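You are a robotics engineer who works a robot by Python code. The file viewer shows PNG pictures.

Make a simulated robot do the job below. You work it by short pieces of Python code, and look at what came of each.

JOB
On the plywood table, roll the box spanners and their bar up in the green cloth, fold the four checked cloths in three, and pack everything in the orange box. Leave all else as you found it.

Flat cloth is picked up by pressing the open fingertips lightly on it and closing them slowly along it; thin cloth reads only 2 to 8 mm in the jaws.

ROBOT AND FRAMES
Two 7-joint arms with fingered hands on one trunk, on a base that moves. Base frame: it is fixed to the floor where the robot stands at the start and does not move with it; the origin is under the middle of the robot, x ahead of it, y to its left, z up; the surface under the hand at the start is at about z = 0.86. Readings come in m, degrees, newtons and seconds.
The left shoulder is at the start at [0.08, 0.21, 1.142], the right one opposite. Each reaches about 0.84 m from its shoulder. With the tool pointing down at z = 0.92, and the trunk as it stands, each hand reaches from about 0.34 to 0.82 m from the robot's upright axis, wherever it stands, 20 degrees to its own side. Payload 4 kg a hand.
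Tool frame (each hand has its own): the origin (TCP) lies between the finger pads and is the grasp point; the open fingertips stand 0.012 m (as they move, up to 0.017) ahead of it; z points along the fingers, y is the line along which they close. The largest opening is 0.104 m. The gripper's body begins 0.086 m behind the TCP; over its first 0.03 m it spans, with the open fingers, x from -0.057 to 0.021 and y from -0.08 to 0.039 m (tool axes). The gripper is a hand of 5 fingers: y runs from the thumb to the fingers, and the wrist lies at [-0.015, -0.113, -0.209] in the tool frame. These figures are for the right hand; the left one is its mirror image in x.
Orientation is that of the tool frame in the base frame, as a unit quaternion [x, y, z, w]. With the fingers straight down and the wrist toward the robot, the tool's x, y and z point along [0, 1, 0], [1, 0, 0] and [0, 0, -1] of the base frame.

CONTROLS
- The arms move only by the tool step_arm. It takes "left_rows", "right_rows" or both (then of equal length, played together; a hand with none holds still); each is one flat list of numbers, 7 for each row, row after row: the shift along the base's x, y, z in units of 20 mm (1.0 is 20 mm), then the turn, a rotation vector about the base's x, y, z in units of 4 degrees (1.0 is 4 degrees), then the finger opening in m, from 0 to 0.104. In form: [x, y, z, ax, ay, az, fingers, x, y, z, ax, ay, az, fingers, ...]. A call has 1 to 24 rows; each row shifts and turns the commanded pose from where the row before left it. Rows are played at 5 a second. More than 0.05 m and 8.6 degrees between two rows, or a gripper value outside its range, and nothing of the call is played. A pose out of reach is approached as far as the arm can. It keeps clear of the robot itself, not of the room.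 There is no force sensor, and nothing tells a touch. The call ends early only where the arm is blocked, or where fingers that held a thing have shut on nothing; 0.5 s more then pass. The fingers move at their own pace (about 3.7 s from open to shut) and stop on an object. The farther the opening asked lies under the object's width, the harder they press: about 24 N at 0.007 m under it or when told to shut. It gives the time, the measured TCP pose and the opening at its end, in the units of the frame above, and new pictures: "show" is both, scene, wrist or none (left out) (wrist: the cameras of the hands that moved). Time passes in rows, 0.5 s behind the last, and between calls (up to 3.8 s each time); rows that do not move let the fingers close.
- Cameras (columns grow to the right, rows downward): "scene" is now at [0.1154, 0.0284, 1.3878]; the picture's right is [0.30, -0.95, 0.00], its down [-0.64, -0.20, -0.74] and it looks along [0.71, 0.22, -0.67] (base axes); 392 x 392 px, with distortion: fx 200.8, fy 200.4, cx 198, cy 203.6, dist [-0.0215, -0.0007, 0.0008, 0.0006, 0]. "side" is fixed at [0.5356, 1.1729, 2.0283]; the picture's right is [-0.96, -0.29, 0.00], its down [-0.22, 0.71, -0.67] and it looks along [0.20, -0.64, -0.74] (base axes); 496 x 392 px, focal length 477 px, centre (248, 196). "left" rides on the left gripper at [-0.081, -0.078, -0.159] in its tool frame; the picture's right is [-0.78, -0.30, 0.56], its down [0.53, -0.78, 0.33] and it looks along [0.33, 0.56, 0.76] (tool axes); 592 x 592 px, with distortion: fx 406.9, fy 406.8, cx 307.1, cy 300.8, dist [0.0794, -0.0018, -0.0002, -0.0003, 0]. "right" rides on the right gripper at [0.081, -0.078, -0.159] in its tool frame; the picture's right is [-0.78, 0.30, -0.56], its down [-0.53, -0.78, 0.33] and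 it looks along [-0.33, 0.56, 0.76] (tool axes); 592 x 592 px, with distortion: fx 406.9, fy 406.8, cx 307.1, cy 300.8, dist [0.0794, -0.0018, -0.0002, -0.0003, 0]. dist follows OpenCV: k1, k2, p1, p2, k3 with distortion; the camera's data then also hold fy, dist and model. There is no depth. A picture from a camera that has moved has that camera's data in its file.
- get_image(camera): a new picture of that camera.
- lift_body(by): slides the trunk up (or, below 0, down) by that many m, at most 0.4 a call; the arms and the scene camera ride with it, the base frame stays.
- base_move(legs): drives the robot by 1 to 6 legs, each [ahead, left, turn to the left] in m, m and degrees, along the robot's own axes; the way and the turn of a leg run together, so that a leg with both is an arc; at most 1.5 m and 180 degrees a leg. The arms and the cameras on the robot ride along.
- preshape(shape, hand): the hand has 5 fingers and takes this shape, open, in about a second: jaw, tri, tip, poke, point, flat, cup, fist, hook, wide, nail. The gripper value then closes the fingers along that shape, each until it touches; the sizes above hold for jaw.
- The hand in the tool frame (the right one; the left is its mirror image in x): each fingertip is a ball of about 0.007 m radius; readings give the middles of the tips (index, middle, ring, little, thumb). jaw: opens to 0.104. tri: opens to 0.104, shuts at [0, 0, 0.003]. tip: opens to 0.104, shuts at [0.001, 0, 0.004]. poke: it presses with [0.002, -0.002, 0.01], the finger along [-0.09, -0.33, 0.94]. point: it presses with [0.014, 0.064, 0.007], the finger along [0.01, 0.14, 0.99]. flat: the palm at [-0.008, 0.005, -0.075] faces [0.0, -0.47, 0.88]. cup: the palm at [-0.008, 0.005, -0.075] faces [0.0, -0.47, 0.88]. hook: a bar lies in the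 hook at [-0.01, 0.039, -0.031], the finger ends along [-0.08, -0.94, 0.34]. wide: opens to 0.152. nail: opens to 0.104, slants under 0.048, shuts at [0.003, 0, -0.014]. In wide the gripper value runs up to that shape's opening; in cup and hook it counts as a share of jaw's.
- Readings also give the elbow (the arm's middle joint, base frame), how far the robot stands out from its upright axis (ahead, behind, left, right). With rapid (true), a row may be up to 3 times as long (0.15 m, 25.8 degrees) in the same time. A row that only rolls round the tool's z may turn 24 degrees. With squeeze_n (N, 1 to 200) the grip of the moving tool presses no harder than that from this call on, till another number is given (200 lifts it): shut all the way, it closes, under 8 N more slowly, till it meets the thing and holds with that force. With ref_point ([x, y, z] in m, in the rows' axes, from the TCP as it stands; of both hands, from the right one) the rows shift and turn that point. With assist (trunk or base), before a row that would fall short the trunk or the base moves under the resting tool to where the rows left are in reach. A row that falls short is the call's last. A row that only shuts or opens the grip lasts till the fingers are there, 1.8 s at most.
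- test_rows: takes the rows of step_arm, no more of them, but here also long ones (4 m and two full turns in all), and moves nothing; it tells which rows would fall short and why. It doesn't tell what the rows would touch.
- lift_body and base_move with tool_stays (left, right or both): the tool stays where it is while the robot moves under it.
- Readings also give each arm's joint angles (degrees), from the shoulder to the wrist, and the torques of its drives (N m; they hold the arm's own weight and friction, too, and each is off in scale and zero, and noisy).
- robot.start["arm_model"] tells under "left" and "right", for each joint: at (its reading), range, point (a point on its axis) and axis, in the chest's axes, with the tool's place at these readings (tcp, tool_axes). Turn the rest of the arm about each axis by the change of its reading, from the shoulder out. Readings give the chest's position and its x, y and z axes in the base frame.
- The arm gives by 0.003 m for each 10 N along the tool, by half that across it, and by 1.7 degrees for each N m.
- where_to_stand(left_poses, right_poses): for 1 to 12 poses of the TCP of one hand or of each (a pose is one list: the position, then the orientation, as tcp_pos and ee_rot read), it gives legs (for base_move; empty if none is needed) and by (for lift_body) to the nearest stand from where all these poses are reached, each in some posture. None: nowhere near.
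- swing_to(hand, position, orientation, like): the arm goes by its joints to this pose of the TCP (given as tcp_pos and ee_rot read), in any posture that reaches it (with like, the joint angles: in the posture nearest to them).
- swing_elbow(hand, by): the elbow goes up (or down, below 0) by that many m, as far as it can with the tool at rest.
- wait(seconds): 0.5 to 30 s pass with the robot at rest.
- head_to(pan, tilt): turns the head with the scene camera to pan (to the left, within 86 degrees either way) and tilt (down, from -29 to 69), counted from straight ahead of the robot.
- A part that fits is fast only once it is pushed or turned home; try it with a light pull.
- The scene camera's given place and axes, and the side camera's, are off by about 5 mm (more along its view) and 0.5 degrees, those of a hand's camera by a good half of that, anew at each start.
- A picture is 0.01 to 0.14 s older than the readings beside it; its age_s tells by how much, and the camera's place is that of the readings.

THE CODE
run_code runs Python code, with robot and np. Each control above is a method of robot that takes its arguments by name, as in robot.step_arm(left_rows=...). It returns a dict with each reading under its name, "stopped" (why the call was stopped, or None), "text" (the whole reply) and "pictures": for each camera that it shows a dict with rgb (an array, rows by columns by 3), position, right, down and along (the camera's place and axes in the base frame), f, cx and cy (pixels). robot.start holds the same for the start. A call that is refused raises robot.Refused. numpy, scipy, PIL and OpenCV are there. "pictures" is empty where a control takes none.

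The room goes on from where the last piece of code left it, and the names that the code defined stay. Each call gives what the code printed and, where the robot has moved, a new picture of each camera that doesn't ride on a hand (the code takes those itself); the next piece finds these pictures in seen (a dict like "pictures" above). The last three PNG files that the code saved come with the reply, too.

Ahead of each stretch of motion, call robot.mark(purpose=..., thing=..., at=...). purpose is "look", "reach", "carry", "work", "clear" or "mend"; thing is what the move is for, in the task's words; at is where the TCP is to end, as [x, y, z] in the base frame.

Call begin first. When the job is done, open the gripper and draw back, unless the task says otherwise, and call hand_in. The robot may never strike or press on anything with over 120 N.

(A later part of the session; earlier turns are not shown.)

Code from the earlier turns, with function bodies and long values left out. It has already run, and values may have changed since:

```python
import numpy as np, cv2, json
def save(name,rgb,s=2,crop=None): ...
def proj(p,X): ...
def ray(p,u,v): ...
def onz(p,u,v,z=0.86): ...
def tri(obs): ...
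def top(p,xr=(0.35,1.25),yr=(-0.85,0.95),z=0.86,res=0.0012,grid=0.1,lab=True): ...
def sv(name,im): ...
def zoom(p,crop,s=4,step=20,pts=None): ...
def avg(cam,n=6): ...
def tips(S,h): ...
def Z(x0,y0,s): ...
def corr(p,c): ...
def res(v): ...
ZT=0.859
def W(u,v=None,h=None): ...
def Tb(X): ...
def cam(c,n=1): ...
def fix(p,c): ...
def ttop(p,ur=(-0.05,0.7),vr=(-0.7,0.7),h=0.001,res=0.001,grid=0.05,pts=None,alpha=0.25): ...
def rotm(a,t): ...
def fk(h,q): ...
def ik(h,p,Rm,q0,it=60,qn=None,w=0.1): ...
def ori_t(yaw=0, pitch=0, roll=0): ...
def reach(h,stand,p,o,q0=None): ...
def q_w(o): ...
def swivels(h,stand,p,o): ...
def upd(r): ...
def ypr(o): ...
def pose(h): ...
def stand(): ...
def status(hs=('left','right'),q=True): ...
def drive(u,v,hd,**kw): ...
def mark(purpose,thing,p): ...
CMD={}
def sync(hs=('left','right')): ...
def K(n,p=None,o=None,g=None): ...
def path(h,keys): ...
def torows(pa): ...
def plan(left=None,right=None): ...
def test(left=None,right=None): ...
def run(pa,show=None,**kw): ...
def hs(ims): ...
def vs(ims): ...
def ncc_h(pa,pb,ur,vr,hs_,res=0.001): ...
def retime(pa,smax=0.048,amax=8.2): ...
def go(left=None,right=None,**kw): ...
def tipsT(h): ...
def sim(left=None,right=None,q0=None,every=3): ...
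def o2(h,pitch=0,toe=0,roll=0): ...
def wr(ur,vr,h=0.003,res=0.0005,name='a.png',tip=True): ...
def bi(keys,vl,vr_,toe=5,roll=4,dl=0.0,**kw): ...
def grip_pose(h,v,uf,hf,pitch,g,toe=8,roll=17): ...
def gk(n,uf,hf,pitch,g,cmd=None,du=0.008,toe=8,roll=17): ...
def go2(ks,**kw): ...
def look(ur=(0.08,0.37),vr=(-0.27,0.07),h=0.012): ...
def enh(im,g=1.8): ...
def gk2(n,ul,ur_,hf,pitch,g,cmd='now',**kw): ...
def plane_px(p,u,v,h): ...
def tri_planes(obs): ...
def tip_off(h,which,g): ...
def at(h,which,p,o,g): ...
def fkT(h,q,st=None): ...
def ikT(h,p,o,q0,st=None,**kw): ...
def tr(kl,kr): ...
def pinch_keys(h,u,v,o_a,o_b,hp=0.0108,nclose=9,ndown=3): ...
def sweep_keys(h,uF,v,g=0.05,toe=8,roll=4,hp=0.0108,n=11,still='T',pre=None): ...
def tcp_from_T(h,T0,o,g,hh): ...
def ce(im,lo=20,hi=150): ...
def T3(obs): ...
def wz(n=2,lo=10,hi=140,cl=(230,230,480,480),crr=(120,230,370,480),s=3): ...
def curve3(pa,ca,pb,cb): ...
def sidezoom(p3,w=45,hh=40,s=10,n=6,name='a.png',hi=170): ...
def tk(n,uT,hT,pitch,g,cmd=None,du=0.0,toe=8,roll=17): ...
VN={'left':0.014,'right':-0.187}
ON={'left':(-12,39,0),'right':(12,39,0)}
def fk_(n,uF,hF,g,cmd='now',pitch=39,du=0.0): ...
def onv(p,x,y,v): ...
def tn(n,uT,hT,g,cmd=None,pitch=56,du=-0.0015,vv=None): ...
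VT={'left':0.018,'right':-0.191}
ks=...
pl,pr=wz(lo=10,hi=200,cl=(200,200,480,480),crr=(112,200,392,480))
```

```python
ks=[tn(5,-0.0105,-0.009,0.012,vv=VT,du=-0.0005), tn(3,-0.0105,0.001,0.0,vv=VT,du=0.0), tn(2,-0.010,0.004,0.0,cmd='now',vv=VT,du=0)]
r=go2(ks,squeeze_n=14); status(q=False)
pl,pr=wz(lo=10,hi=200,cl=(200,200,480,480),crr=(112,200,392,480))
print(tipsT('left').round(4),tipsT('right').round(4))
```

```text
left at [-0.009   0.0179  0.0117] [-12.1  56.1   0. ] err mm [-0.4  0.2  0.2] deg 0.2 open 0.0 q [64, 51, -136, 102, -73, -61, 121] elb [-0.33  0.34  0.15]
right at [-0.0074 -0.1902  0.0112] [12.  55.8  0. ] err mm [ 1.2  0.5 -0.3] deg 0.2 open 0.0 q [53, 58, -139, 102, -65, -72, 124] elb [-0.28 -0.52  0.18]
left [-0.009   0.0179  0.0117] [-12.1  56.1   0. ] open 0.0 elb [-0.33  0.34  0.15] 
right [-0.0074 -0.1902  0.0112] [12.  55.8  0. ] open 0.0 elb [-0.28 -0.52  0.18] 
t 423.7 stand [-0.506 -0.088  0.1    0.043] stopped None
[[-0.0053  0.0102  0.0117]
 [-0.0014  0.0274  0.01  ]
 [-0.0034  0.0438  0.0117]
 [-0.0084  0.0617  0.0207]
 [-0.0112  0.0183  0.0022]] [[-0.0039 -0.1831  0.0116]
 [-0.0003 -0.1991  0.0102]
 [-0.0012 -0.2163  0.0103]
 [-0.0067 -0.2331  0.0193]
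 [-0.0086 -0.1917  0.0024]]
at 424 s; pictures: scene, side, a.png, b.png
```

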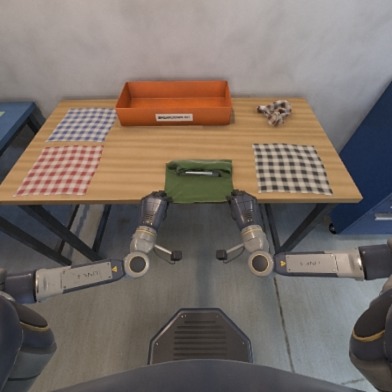

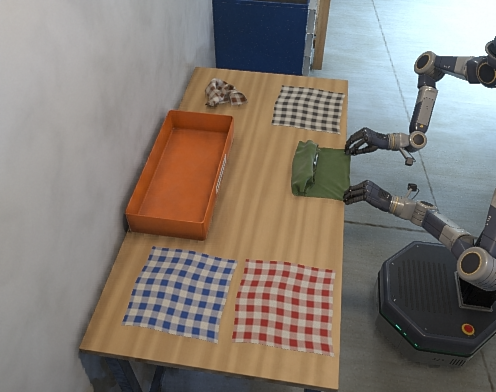

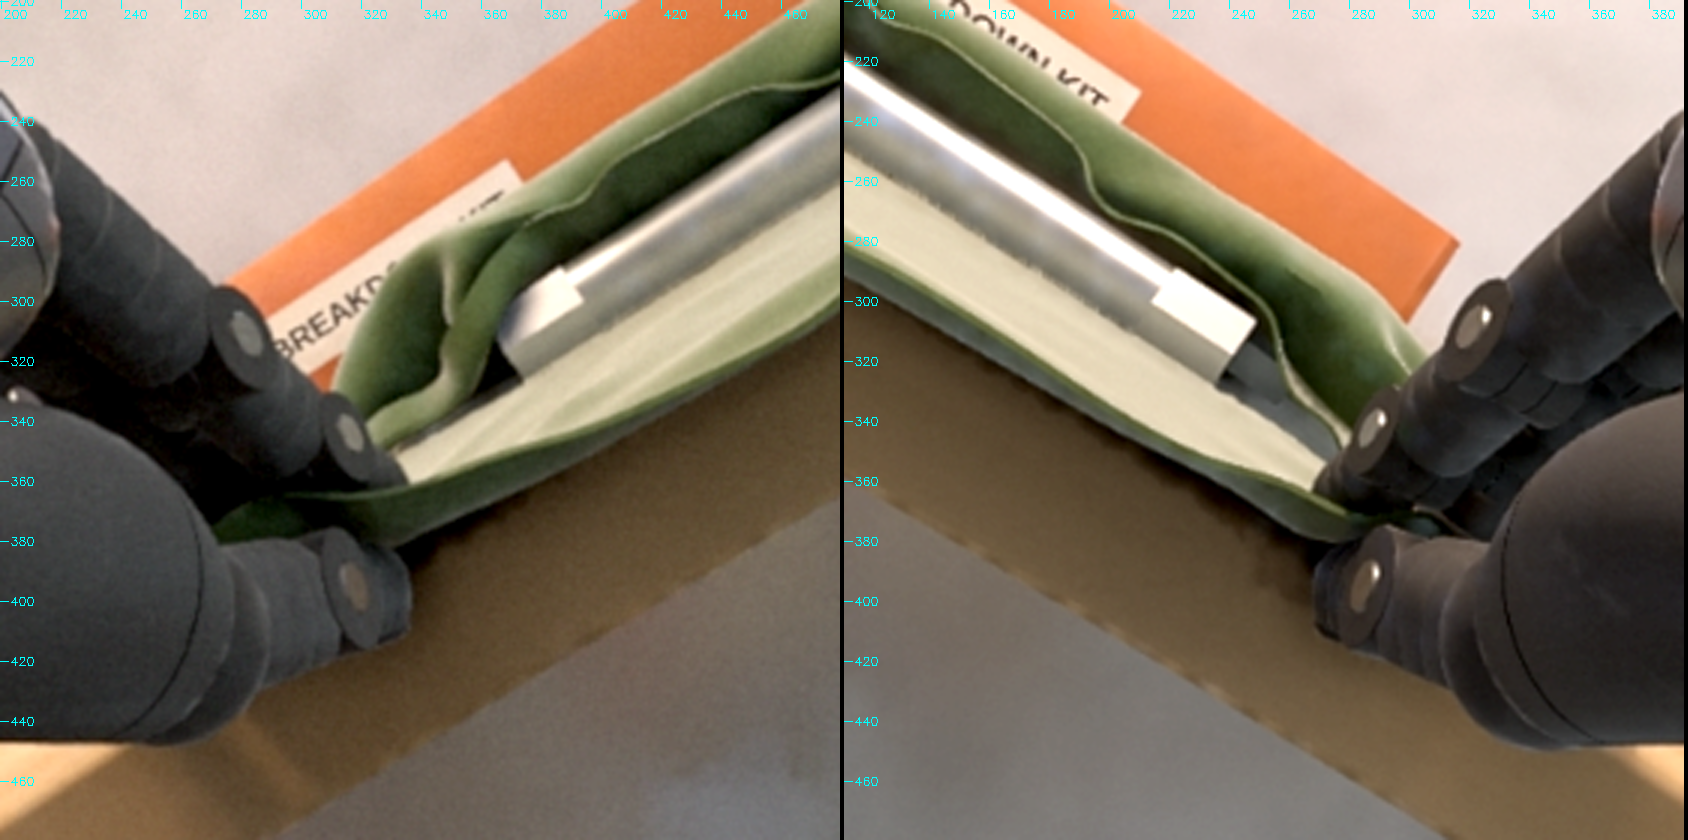

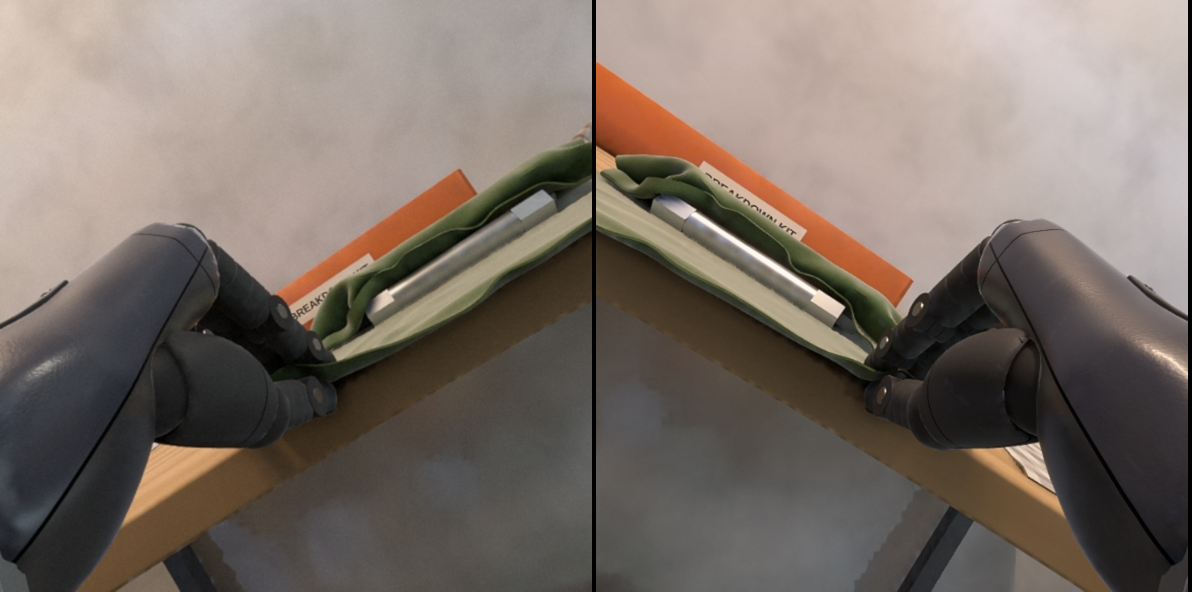

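```python
mark('work','green cloth: wrap the near flap over the bundle',(0.13,0.018,0.10))
kl=[K(3,(0.012,0.018,0.056),(-11,48,0)),K(2,(0.050,0.019,0.092),(-9,37,-1)),K(2,(0.095,0.019,0.105),(-7,25,-2)),K(2,(0.135,0.019,0.098),(-6,14,-3))]
kr=[K(3,(0.010,-0.190,0.052),(11,48,0)),K(2,(0.045,-0.190,0.085),(9,37,1)),K(2,(0.087,-0.191,0.097),(7,25,2)),K(2,(0.124,-0.192,0.091),(6,14,3))]
print(tr(kl,kr))
r=go(kl,kr); status(q=False)
pl,pr,ps,pd=look((-0.06,0.30),(-0.30,0.12),0.025)
```

```text
(9, 'every row is in reach')
left at [0.1346 0.0195 0.0988] [-6.  14.  -3.1] err mm [-0.4  0.5  0.8] deg 0.1 open 0.0 q [35, 88, -98, 87, 44, -49, 67] elb [-0.19  0.31  0.32]
right at [ 0.125  -0.1913  0.0918] [ 6.  13.8  2.9] err mm [1.  0.7 0.8] deg 0.2 open 0.0 q [33, 95, -108, 89, 44, -45, 78] elb [-0.19 -0.48  0.36]
left [0.1346 0.0195 0.0988] [-6.  14.  -3.1] open 0.0 elb [-0.19  0.31  0.32] 
right [ 0.125  -0.1913  0.0918] [ 6.  13.8  2.9] open 0.0 elb [-0.19 -0.48  0.36] 
t 426.2 stand [-0.506 -0.088  0.1    0.043] stopped None
at 426 s; pictures: scene, side, a.png, b.png
```

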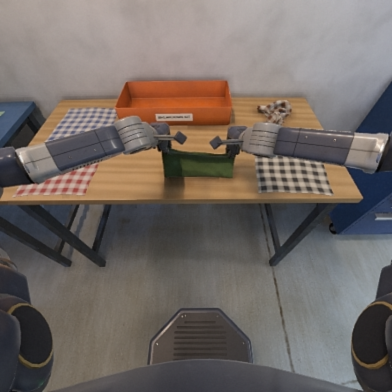

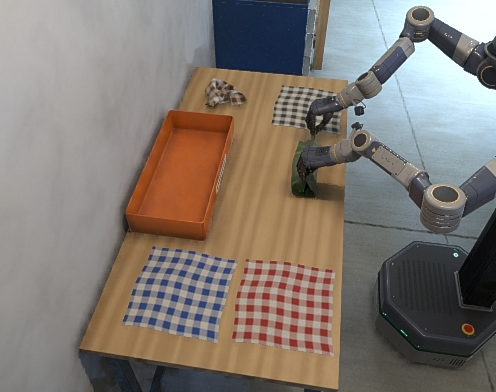

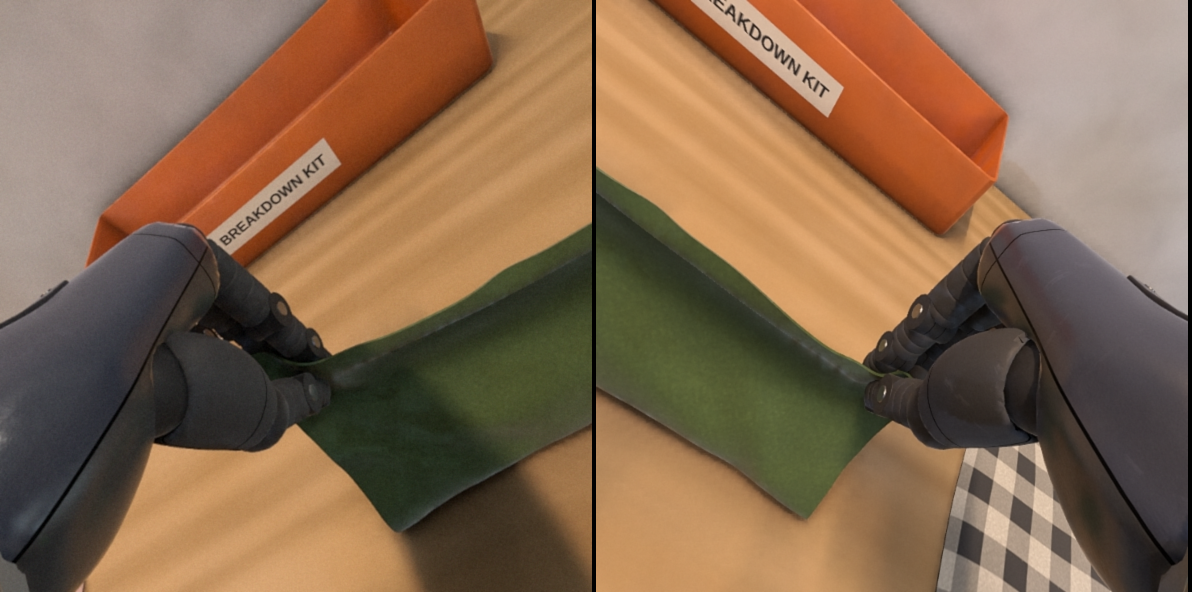

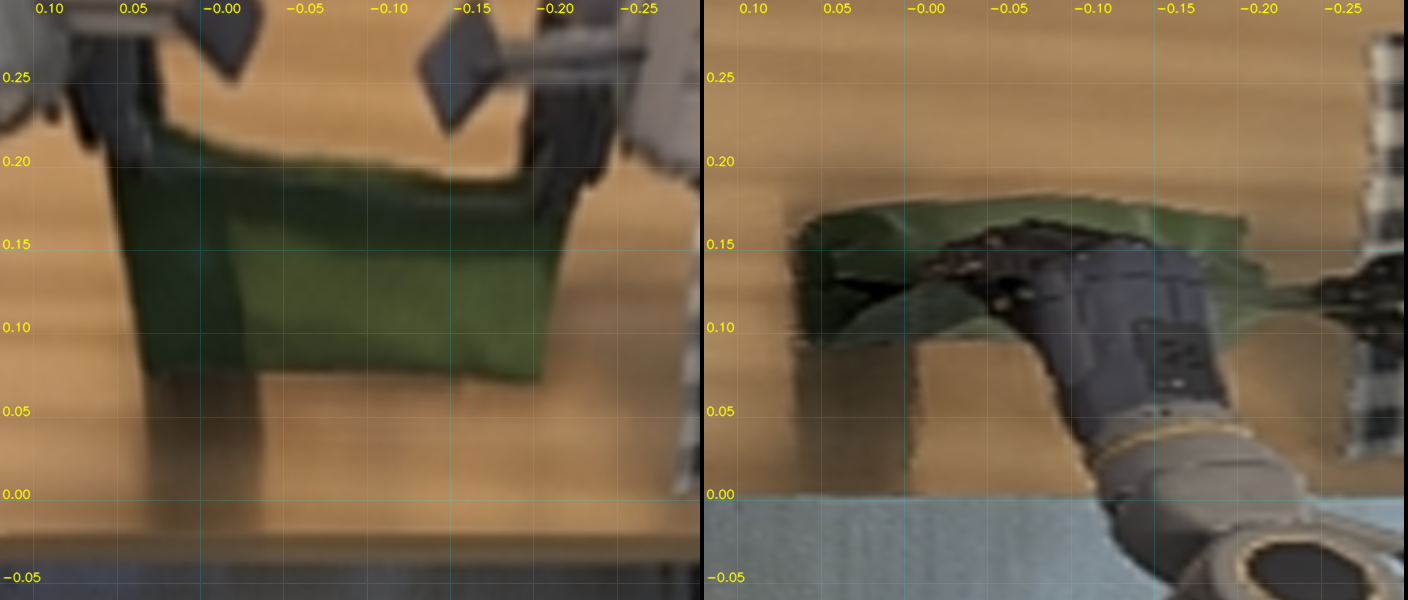

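```python
mark('work','green cloth: wrap the near flap over the bundle',(0.188,0.019,0.035))
kl=[K(3,(0.170,0.020,0.074),(-6,6,-3)),K(3,(0.188,0.020,0.038),(-6,0,-3))]
kr=[K(3,(0.158,-0.193,0.070),(6,6,3)),K(3,(0.176,-0.193,0.038),(6,0,3))]
print(tr(kl,kr))
r=go(kl,kr); status(q=False)
pl,pr,ps,pd=look((-0.06,0.30),(-0.30,0.12),0.025)
```

```text
(6, 'every row is in reach')
left at [0.1878 0.0204 0.0381] [-6.1 -0.2 -3.2] err mm [-0.2  0.4  0.1] deg 0.3 open 0.0 q [21, 85, -98, 56, 70, -47, 40] elb [-0.15  0.25  0.3 ]
right at [ 0.1769 -0.1923  0.0381] [ 6.3 -0.3  3.1] err mm [0.9 0.7 0.1] deg 0.4 open 0.0 q [21, 90, -109, 60, 76, -43, 46] elb [-0.15 -0.42  0.33]
left [0.1878 0.0204 0.0381] [-6.1 -0.2 -3.2] open 0.0 elb [-0.15  0.25  0.3 ] 
right [ 0.1769 -0.1923  0.0381] [ 6.3 -0.3  3.1] open 0.0 elb [-0.15 -0.42  0.33] 
t 427.9 stand [-0.506 -0.088  0.1    0.042] stopped None
at 429 s; pictures: scene, side, a.png, b.png
```

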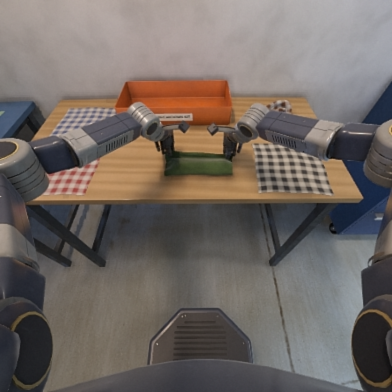

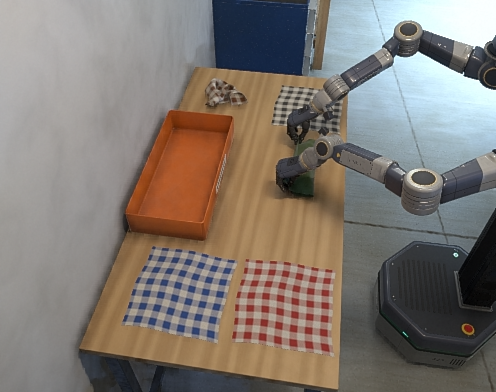

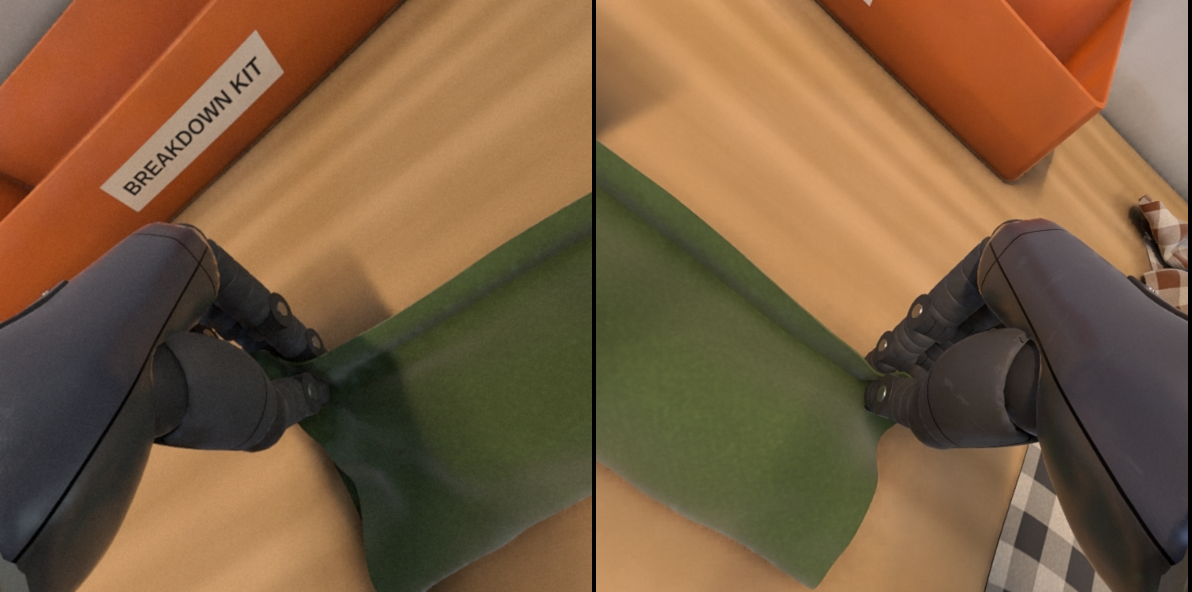

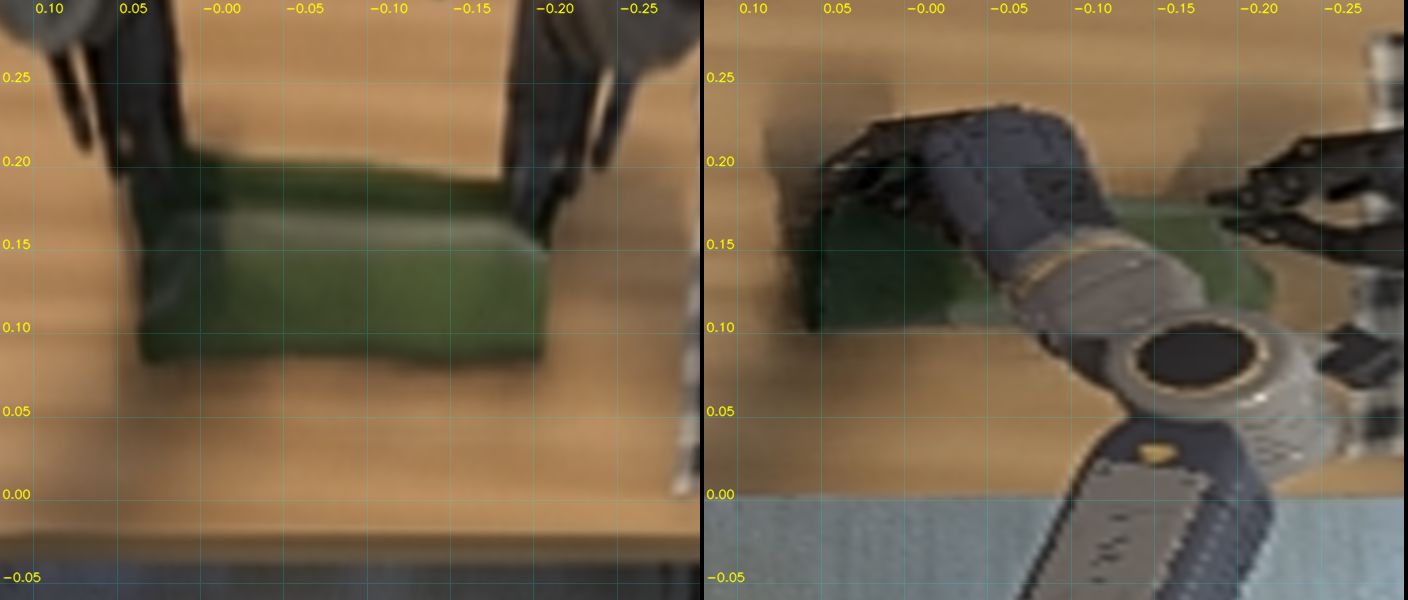

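```python
mark('work','green cloth: wrap the near flap over the bundle',(0.189,0.02,0.018))
kl=[K(4,(0.189,0.020,0.0175),(-6,-2,-3))]
kr=[K(4,(0.178,-0.193,0.0175),(6,-2,3))]
print(tr(kl,kr))
r=go(kl,kr); status(q=False)
pl,pr,ps,pd=look((-0.0,0.30),(-0.30,0.12),0.02)
```

```text
(4, 'every row is in reach')
left at [0.1884 0.0194 0.0182] [-6.2 -2.2 -3.2] err mm [-0.6 -0.6  0.7] deg 0.3 open 0.0 q [19, 82, -98, 52, 71, -48, 37] elb [-0.15  0.24  0.29]
right at [ 0.1792 -0.1922  0.0172] [ 6.1 -2.   2.9] err mm [ 1.2  0.8 -0.3] deg 0.2 open 0.0 q [19, 88, -108, 56, 77, -43, 43] elb [-0.15 -0.41  0.32]
left [0.1884 0.0194 0.0182] [-6.2 -2.2 -3.2] open 0.0 elb [-0.15  0.24  0.29] 
right [ 0.1792 -0.1922  0.0172] [ 6.1 -2.   2.9] open 0.0 elb [-0.15 -0.41  0.32] 
t 430.8 stand [-0.506 -0.088  0.1    0.042] stopped None
at 432 s; pictures: scene, side, a.png, b.png
```

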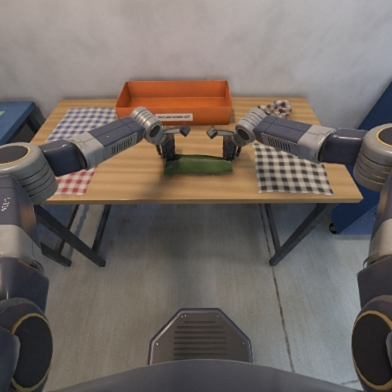

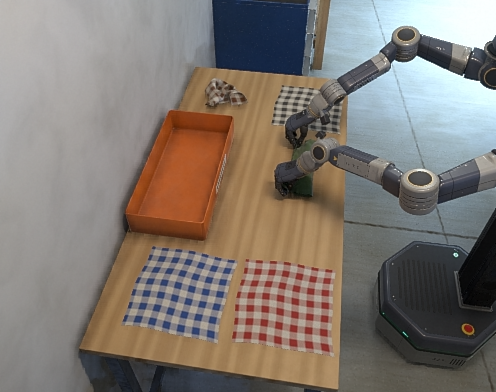

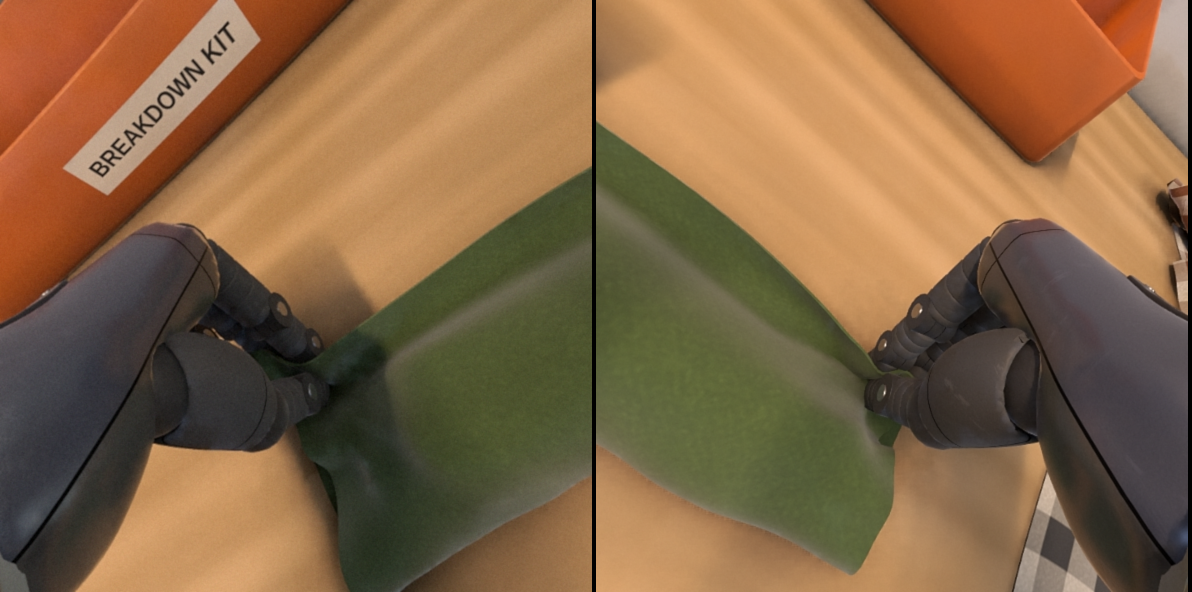

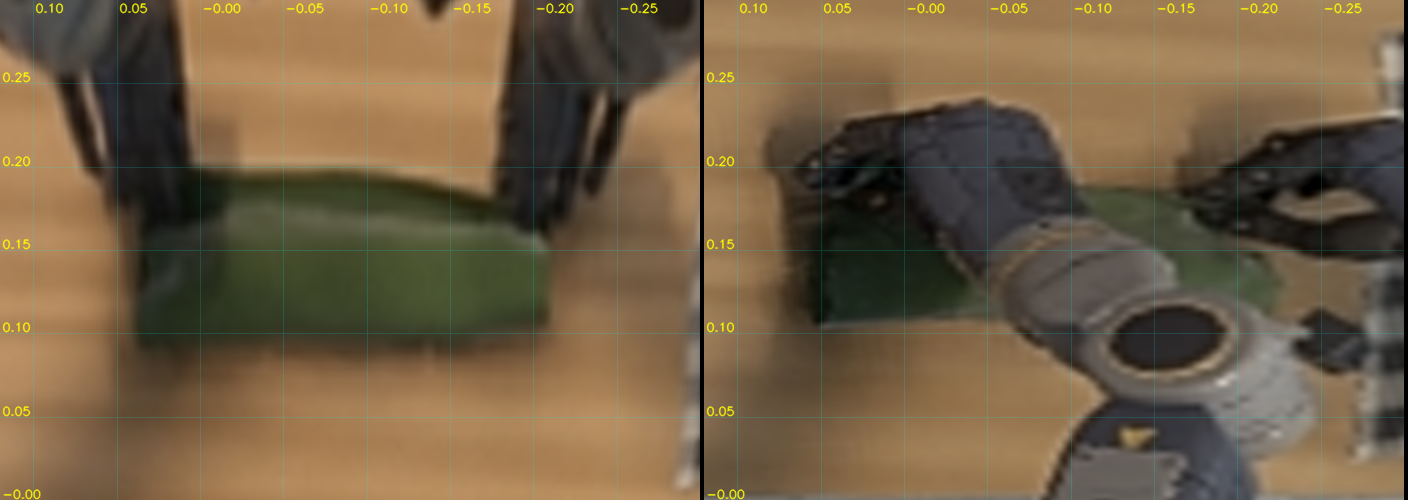

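```python
mark('clear','green cloth: let go of the roll',(0.20,0.02,0.08))
kl=[K(4,(0.202,0.020,0.0185),(-6,-1,-3),0.052),K(4,(0.204,0.018,0.085),(-5,2,-3),0.052)]
kr=[K(4,(0.191,-0.193,0.0185),(6,-1,3),0.052),K(4,(0.196,-0.190,0.085),(5,2,3),0.052)]
print(tr(kl,kr))
r=go(kl,kr); status(q=False)
pl,pr,ps,pd=look((-0.0,0.30),(-0.30,0.12),0.02)
```

```text
(8, 'every row is in reach')
left at [0.2047 0.0185 0.0857] [-5.1  1.8 -3. ] err mm [0.7 0.5 0.7] deg 0.2 open 0.0517 q [20, 89, -95, 55, 72, -51, 39] elb [-0.15  0.24  0.32]
right at [ 0.1978 -0.1893  0.0842] [5.  1.5 2.9] err mm [ 1.8  0.7 -0.8] deg 0.5 open 0.052 q [19, 94, -106, 57, 79, -46, 43] elb [-0.15 -0.41  0.35]
left [0.2047 0.0185 0.0857] [-5.1  1.8 -3. ] open 0.0517 elb [-0.15  0.24  0.32] 
right [ 0.1978 -0.1893  0.0842] [5.  1.5 2.9] open 0.052 elb [-0.15 -0.41  0.35] 
t 434.6 stand [-0.506 -0.088  0.1    0.04 ] stopped None
at 435 s; pictures: scene, side, a.png, b.png
```

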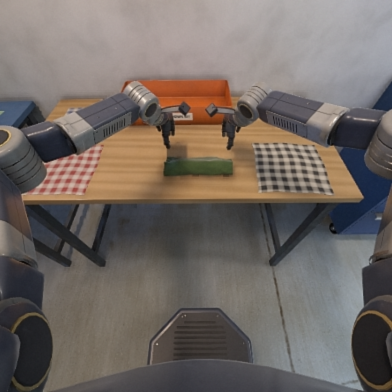

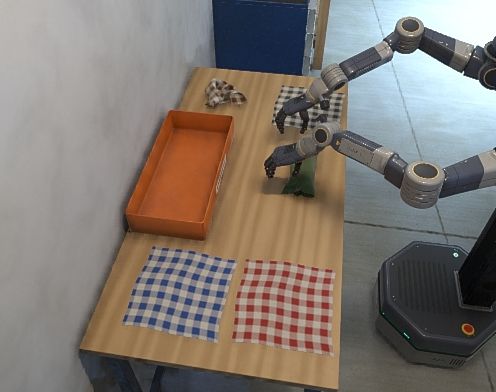

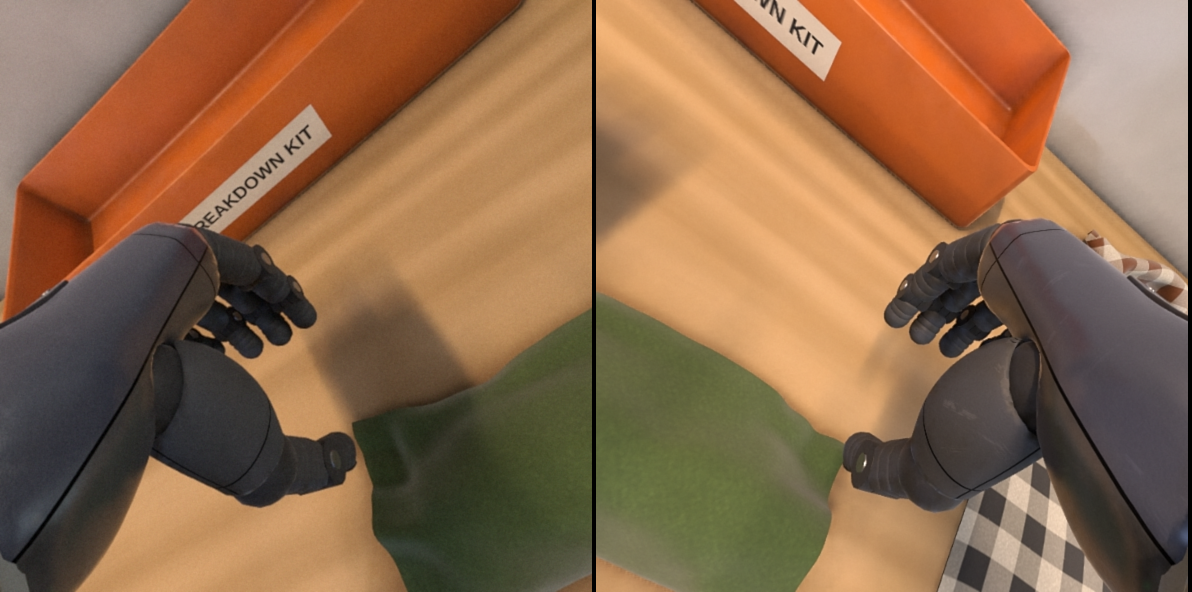

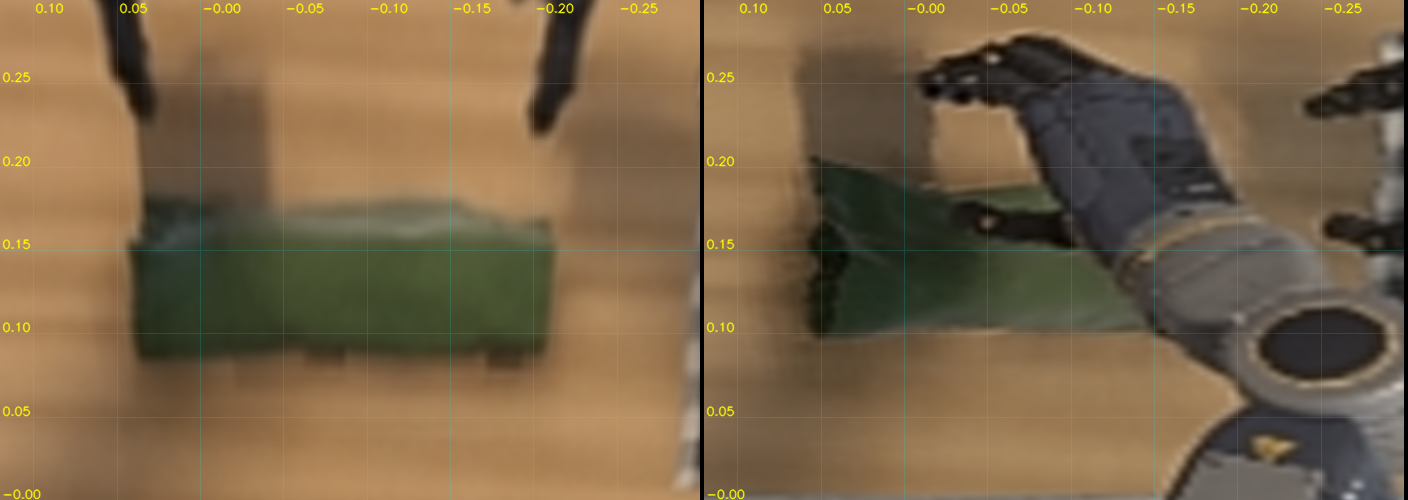

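```python
mark('reach','red checked cloth',(0.20,0.547,0.085))
r=drive(-0.49,0.441,0); sync(); CMD['left'][6]=0.052; CMD['right'][6]=0.052; status(q=False)
pl,pr=cam('left',2),cam('right',2); ps=cam('scene',4); pd=cam('side',4)
sv('a.png',hs([pl['rgb'],pr['rgb']]))
ur,vr=(-0.04,0.34),(0.26,0.62)
sv('b.png',hs([ttop(ps,ur,vr,0.002,0.0006,0.05,alpha=0.2),ttop(pd,ur,vr,0.002,0.0006,0.05,alpha=0.2)]))
sv('c.png',hs([ttop(pl,ur,vr,0.002,0.0006,0.05,alpha=0.2),ttop(pr,ur,vr,0.002,0.0006,0.05,alpha=0.2)]))
```

```text
left [0.2187 0.547  0.0843] [-5.1  1.8 -3. ] open 0.0517 elb [-0.14  0.77  0.32] 
right [0.2125 0.339  0.0842] [5.  1.5 2.8] open 0.052 elb [-0.13  0.11  0.35] 
t 437.5 stand [-0.491  0.438  0.4    0.04 ] stopped None
at 438 s; pictures: scene, side, a.png, b.png, c.png
```

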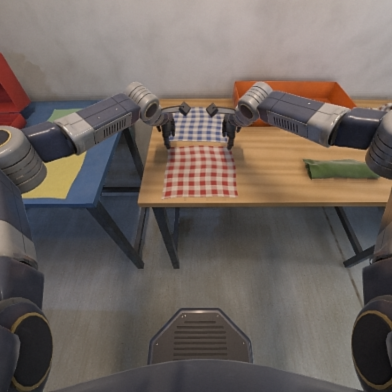

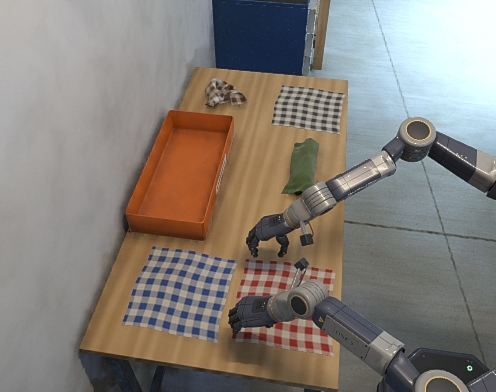

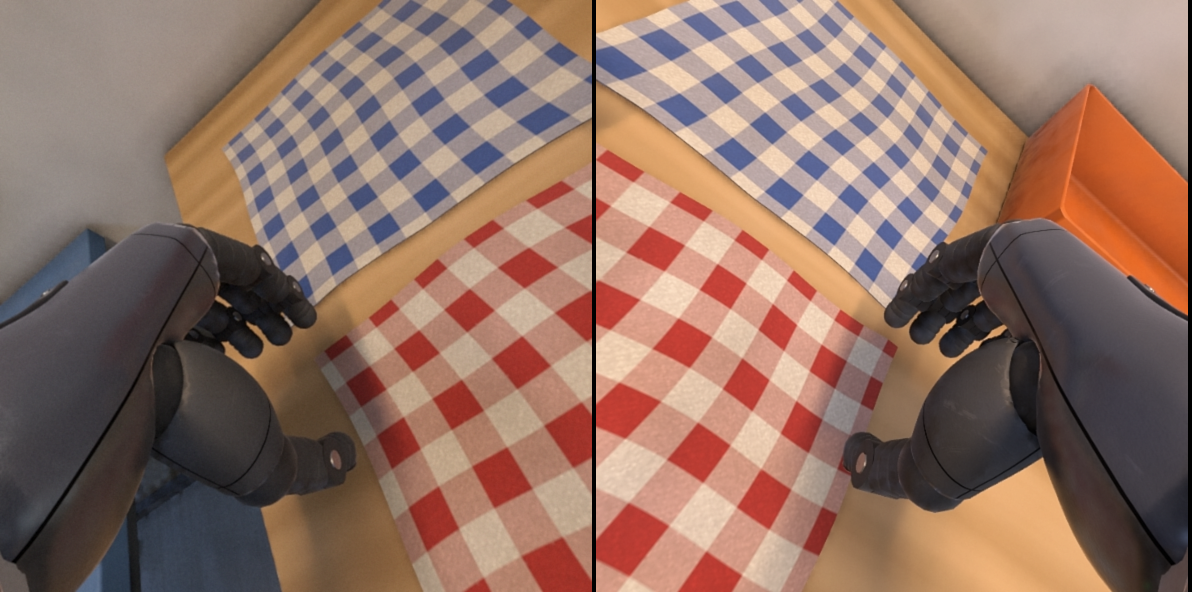

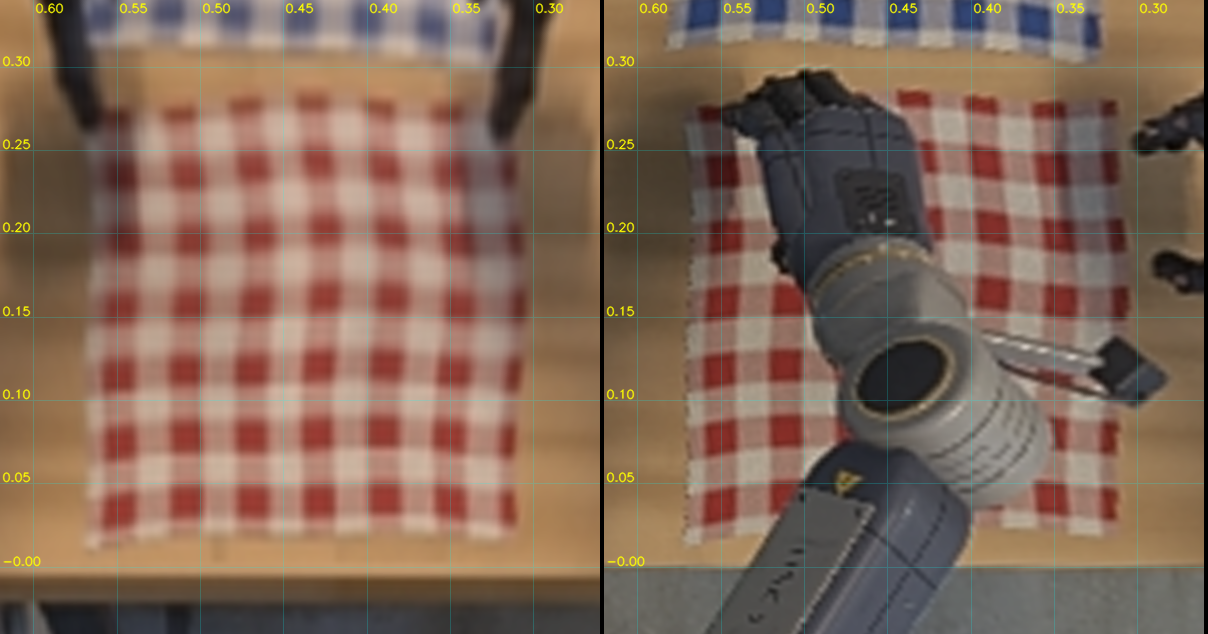

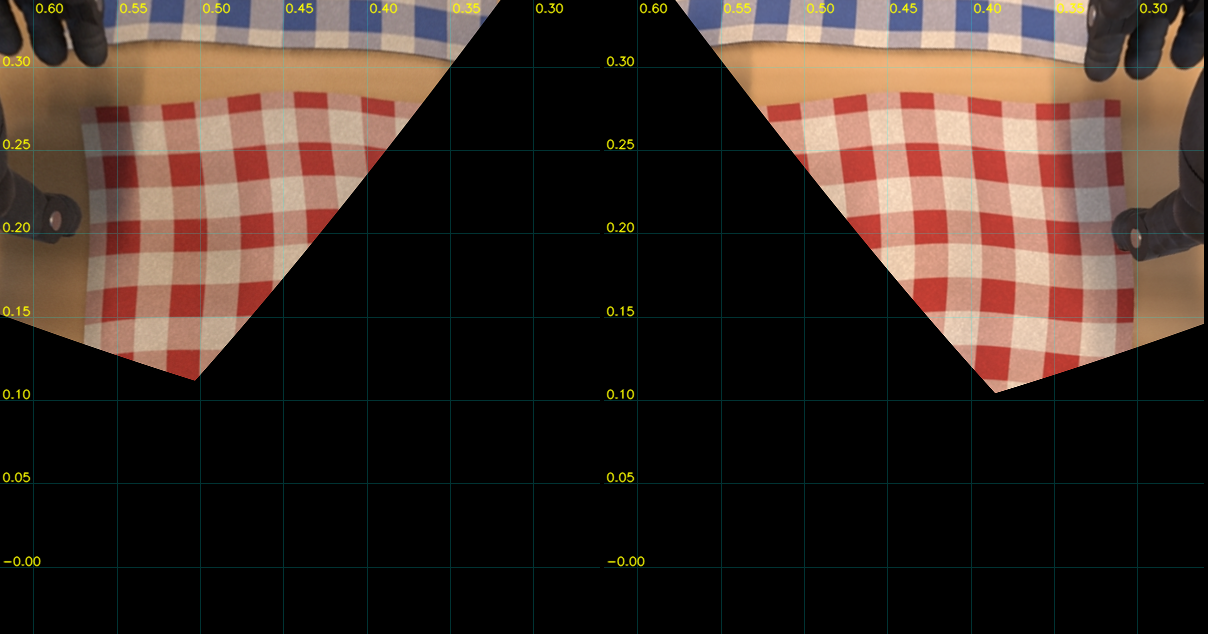

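```python
PL={'left':(0.192,0.541),'right':(0.190,0.336)}
def pk(n,hh,pitch,g,du=0.0,toe=6,roll=2.5,dh=None):
    return {h:K(n,(PL[h][0]+du,PL[h][1],hh+(dh or {}).get(h,0)),o2(h,pitch,toe,roll),g) for h in PL}
mark('reach','red checked cloth: far third line',(0.192,0.541,0.012))
ks=[pk(4,0.022,1,0.052),pk(3,0.0115,1,0.052)]
print(tr([k['left'] for k in ks],[k['right'] for k in ks]))
r=go2(ks,squeeze_n=4); status()
pl,pr=wz(lo=10,hi=220,cl=(200,230,450,500),crr=(142,230,392,500))
print(tipsT('left').round(4),tipsT('right').round(4))
```

```text
(7, 'every row is in reach')
left at [0.1917 0.5394 0.0141] [-6.1  1.1 -2.4] err mm [-0.3 -1.6  2.6] deg 0.1 open 0.0522 q [21, 83, -101, 59, 64, -45, 46] elb [-0.14  0.77  0.29]
right at [0.1894 0.335  0.0135] [5.9 1.  2.4] err mm [-0.6 -1.   2. ] deg 0.1 open 0.0522 q [21, 88, -110, 60, 70, -41, 50] elb [-0.14  0.11  0.32]
left [0.1917 0.5394 0.0141] [-6.1  1.1 -2.4] open 0.0522 elb [-0.14  0.77  0.29] ('q', [20.9, 82.8, -100.7, 59.0, 64.0, -45.4, 46.1], 'tq', [-0.32, 13.92, 3.99, 0.42, -0.26, 0.44, -0.13])
right [0.1894 0.335  0.0135] [5.9 1.  2.4] open 0.0522 elb [-0.14  0.11  0.32] ('q', [20.7, 88.1, -110.3, 60.5, 70.1, -40.6, 50.5], 'tq', [-0.47, 12.58, 4.34, 0.13, -0.14, 0.1, -0.18])
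t 439.4 stand [-0.491  0.438  0.4    0.04 ] stopped None
[[0.2237 0.5295 0.0108]
 [0.226  0.5469 0.0107]
 [0.2279 0.563  0.0137]
 [0.2312 0.5777 0.0242]
 [0.158  0.543  0.0104]] [[0.2219 0.3452 0.0102]
 [0.2242 0.3284 0.0097]
 [0.2259 0.3106 0.0132]
 [0.2281 0.2957 0.0257]
 [0.1558 0.3321 0.0109]]
at 439 s; pictures: scene, side, a.png, b.png
```

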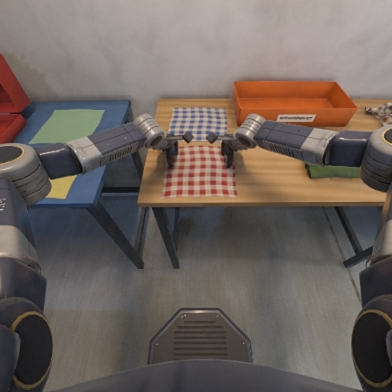

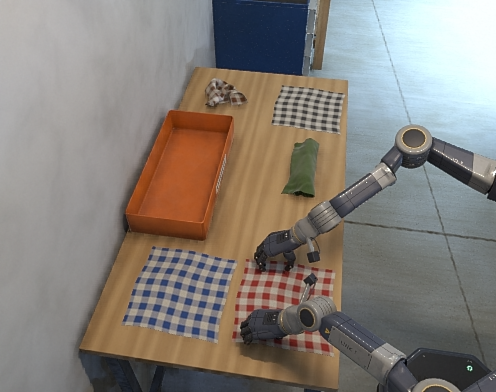

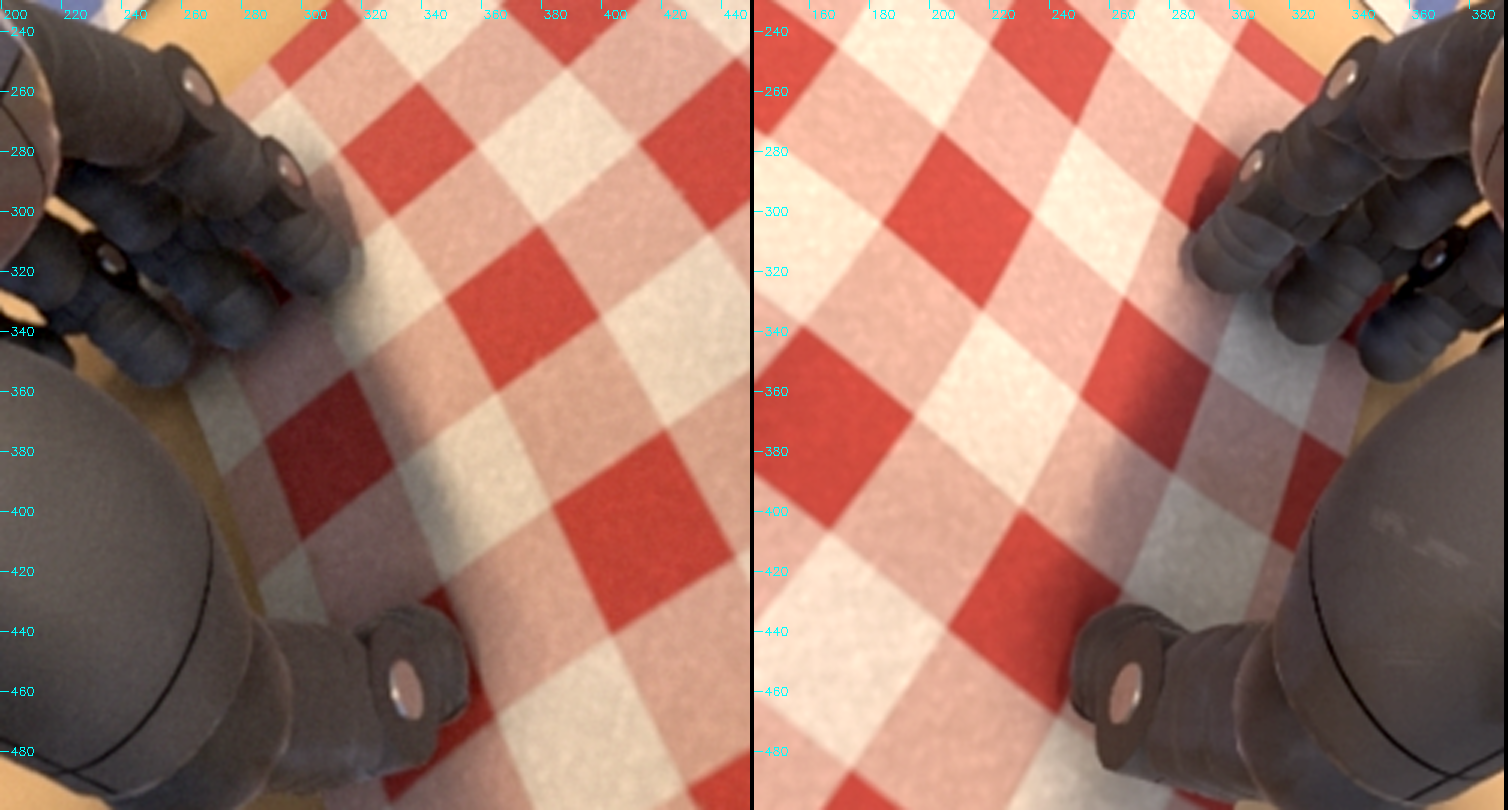

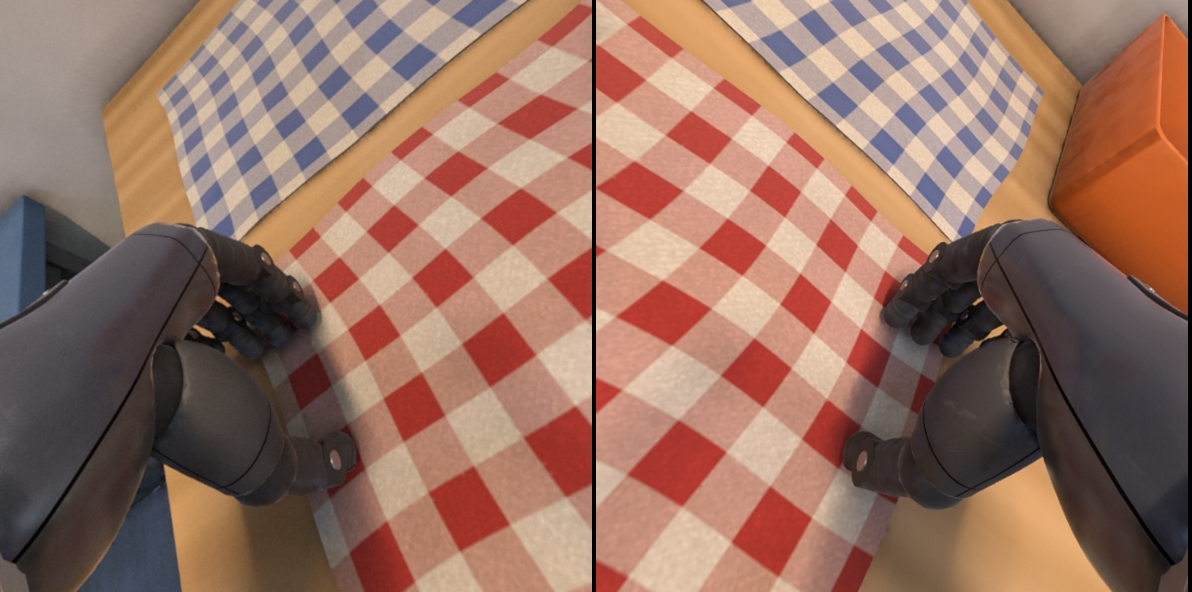

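```python
mark('reach','red checked cloth: pinch the far third line',(0.192,0.541,0.013))
dh={'left':0.0004,'right':0.0}
ks=[pk(1,0.013,1,0.052,dh=dh),pk(14,0.013,3.5,0.0,dh=dh)]
r=go2(ks,squeeze_n=4); status(q=False)
pl,pr=wz(lo=10,hi=220,cl=(200,230,450,500),crr=(142,230,392,500))
print(tipsT('left').round(4),tipsT('right').round(4))
```

```text
left at [0.1914 0.5392 0.0153] [-6.   3.6 -2.2] err mm [-0.6 -1.8  1.9] deg 0.2 open 0.0 q [22, 83, -102, 62, 59, -44, 50] elb [-0.14  0.78  0.29]
right at [0.1895 0.3349 0.0152] [6.  3.4 2.1] err mm [-0.5 -1.1  2.2] deg 0.0 open 0.0 q [22, 88, -111, 63, 66, -39, 55] elb [-0.14  0.1   0.32]
left [0.1914 0.5392 0.0153] [-6.   3.6 -2.2] open 0.0 elb [-0.14  0.78  0.29] 
right [0.1895 0.3349 0.0152] [6.  3.4 2.1] open 0.0 elb [-0.14  0.1   0.32] 
t 442.6 stand [-0.491  0.438  0.4    0.04 ] stopped None
[[0.194  0.5319 0.0112]
 [0.1968 0.5489 0.0102]
 [0.1941 0.5666 0.0133]
 [0.1975 0.5818 0.0259]
 [0.1827 0.5399 0.0108]] [[0.1923 0.3416 0.0109]
 [0.1918 0.3243 0.0096]
 [0.1926 0.3077 0.0139]
 [0.195  0.2928 0.0262]
 [0.181  0.3338 0.0111]]
at 443 s; pictures: scene, side, a.png, b.png
```

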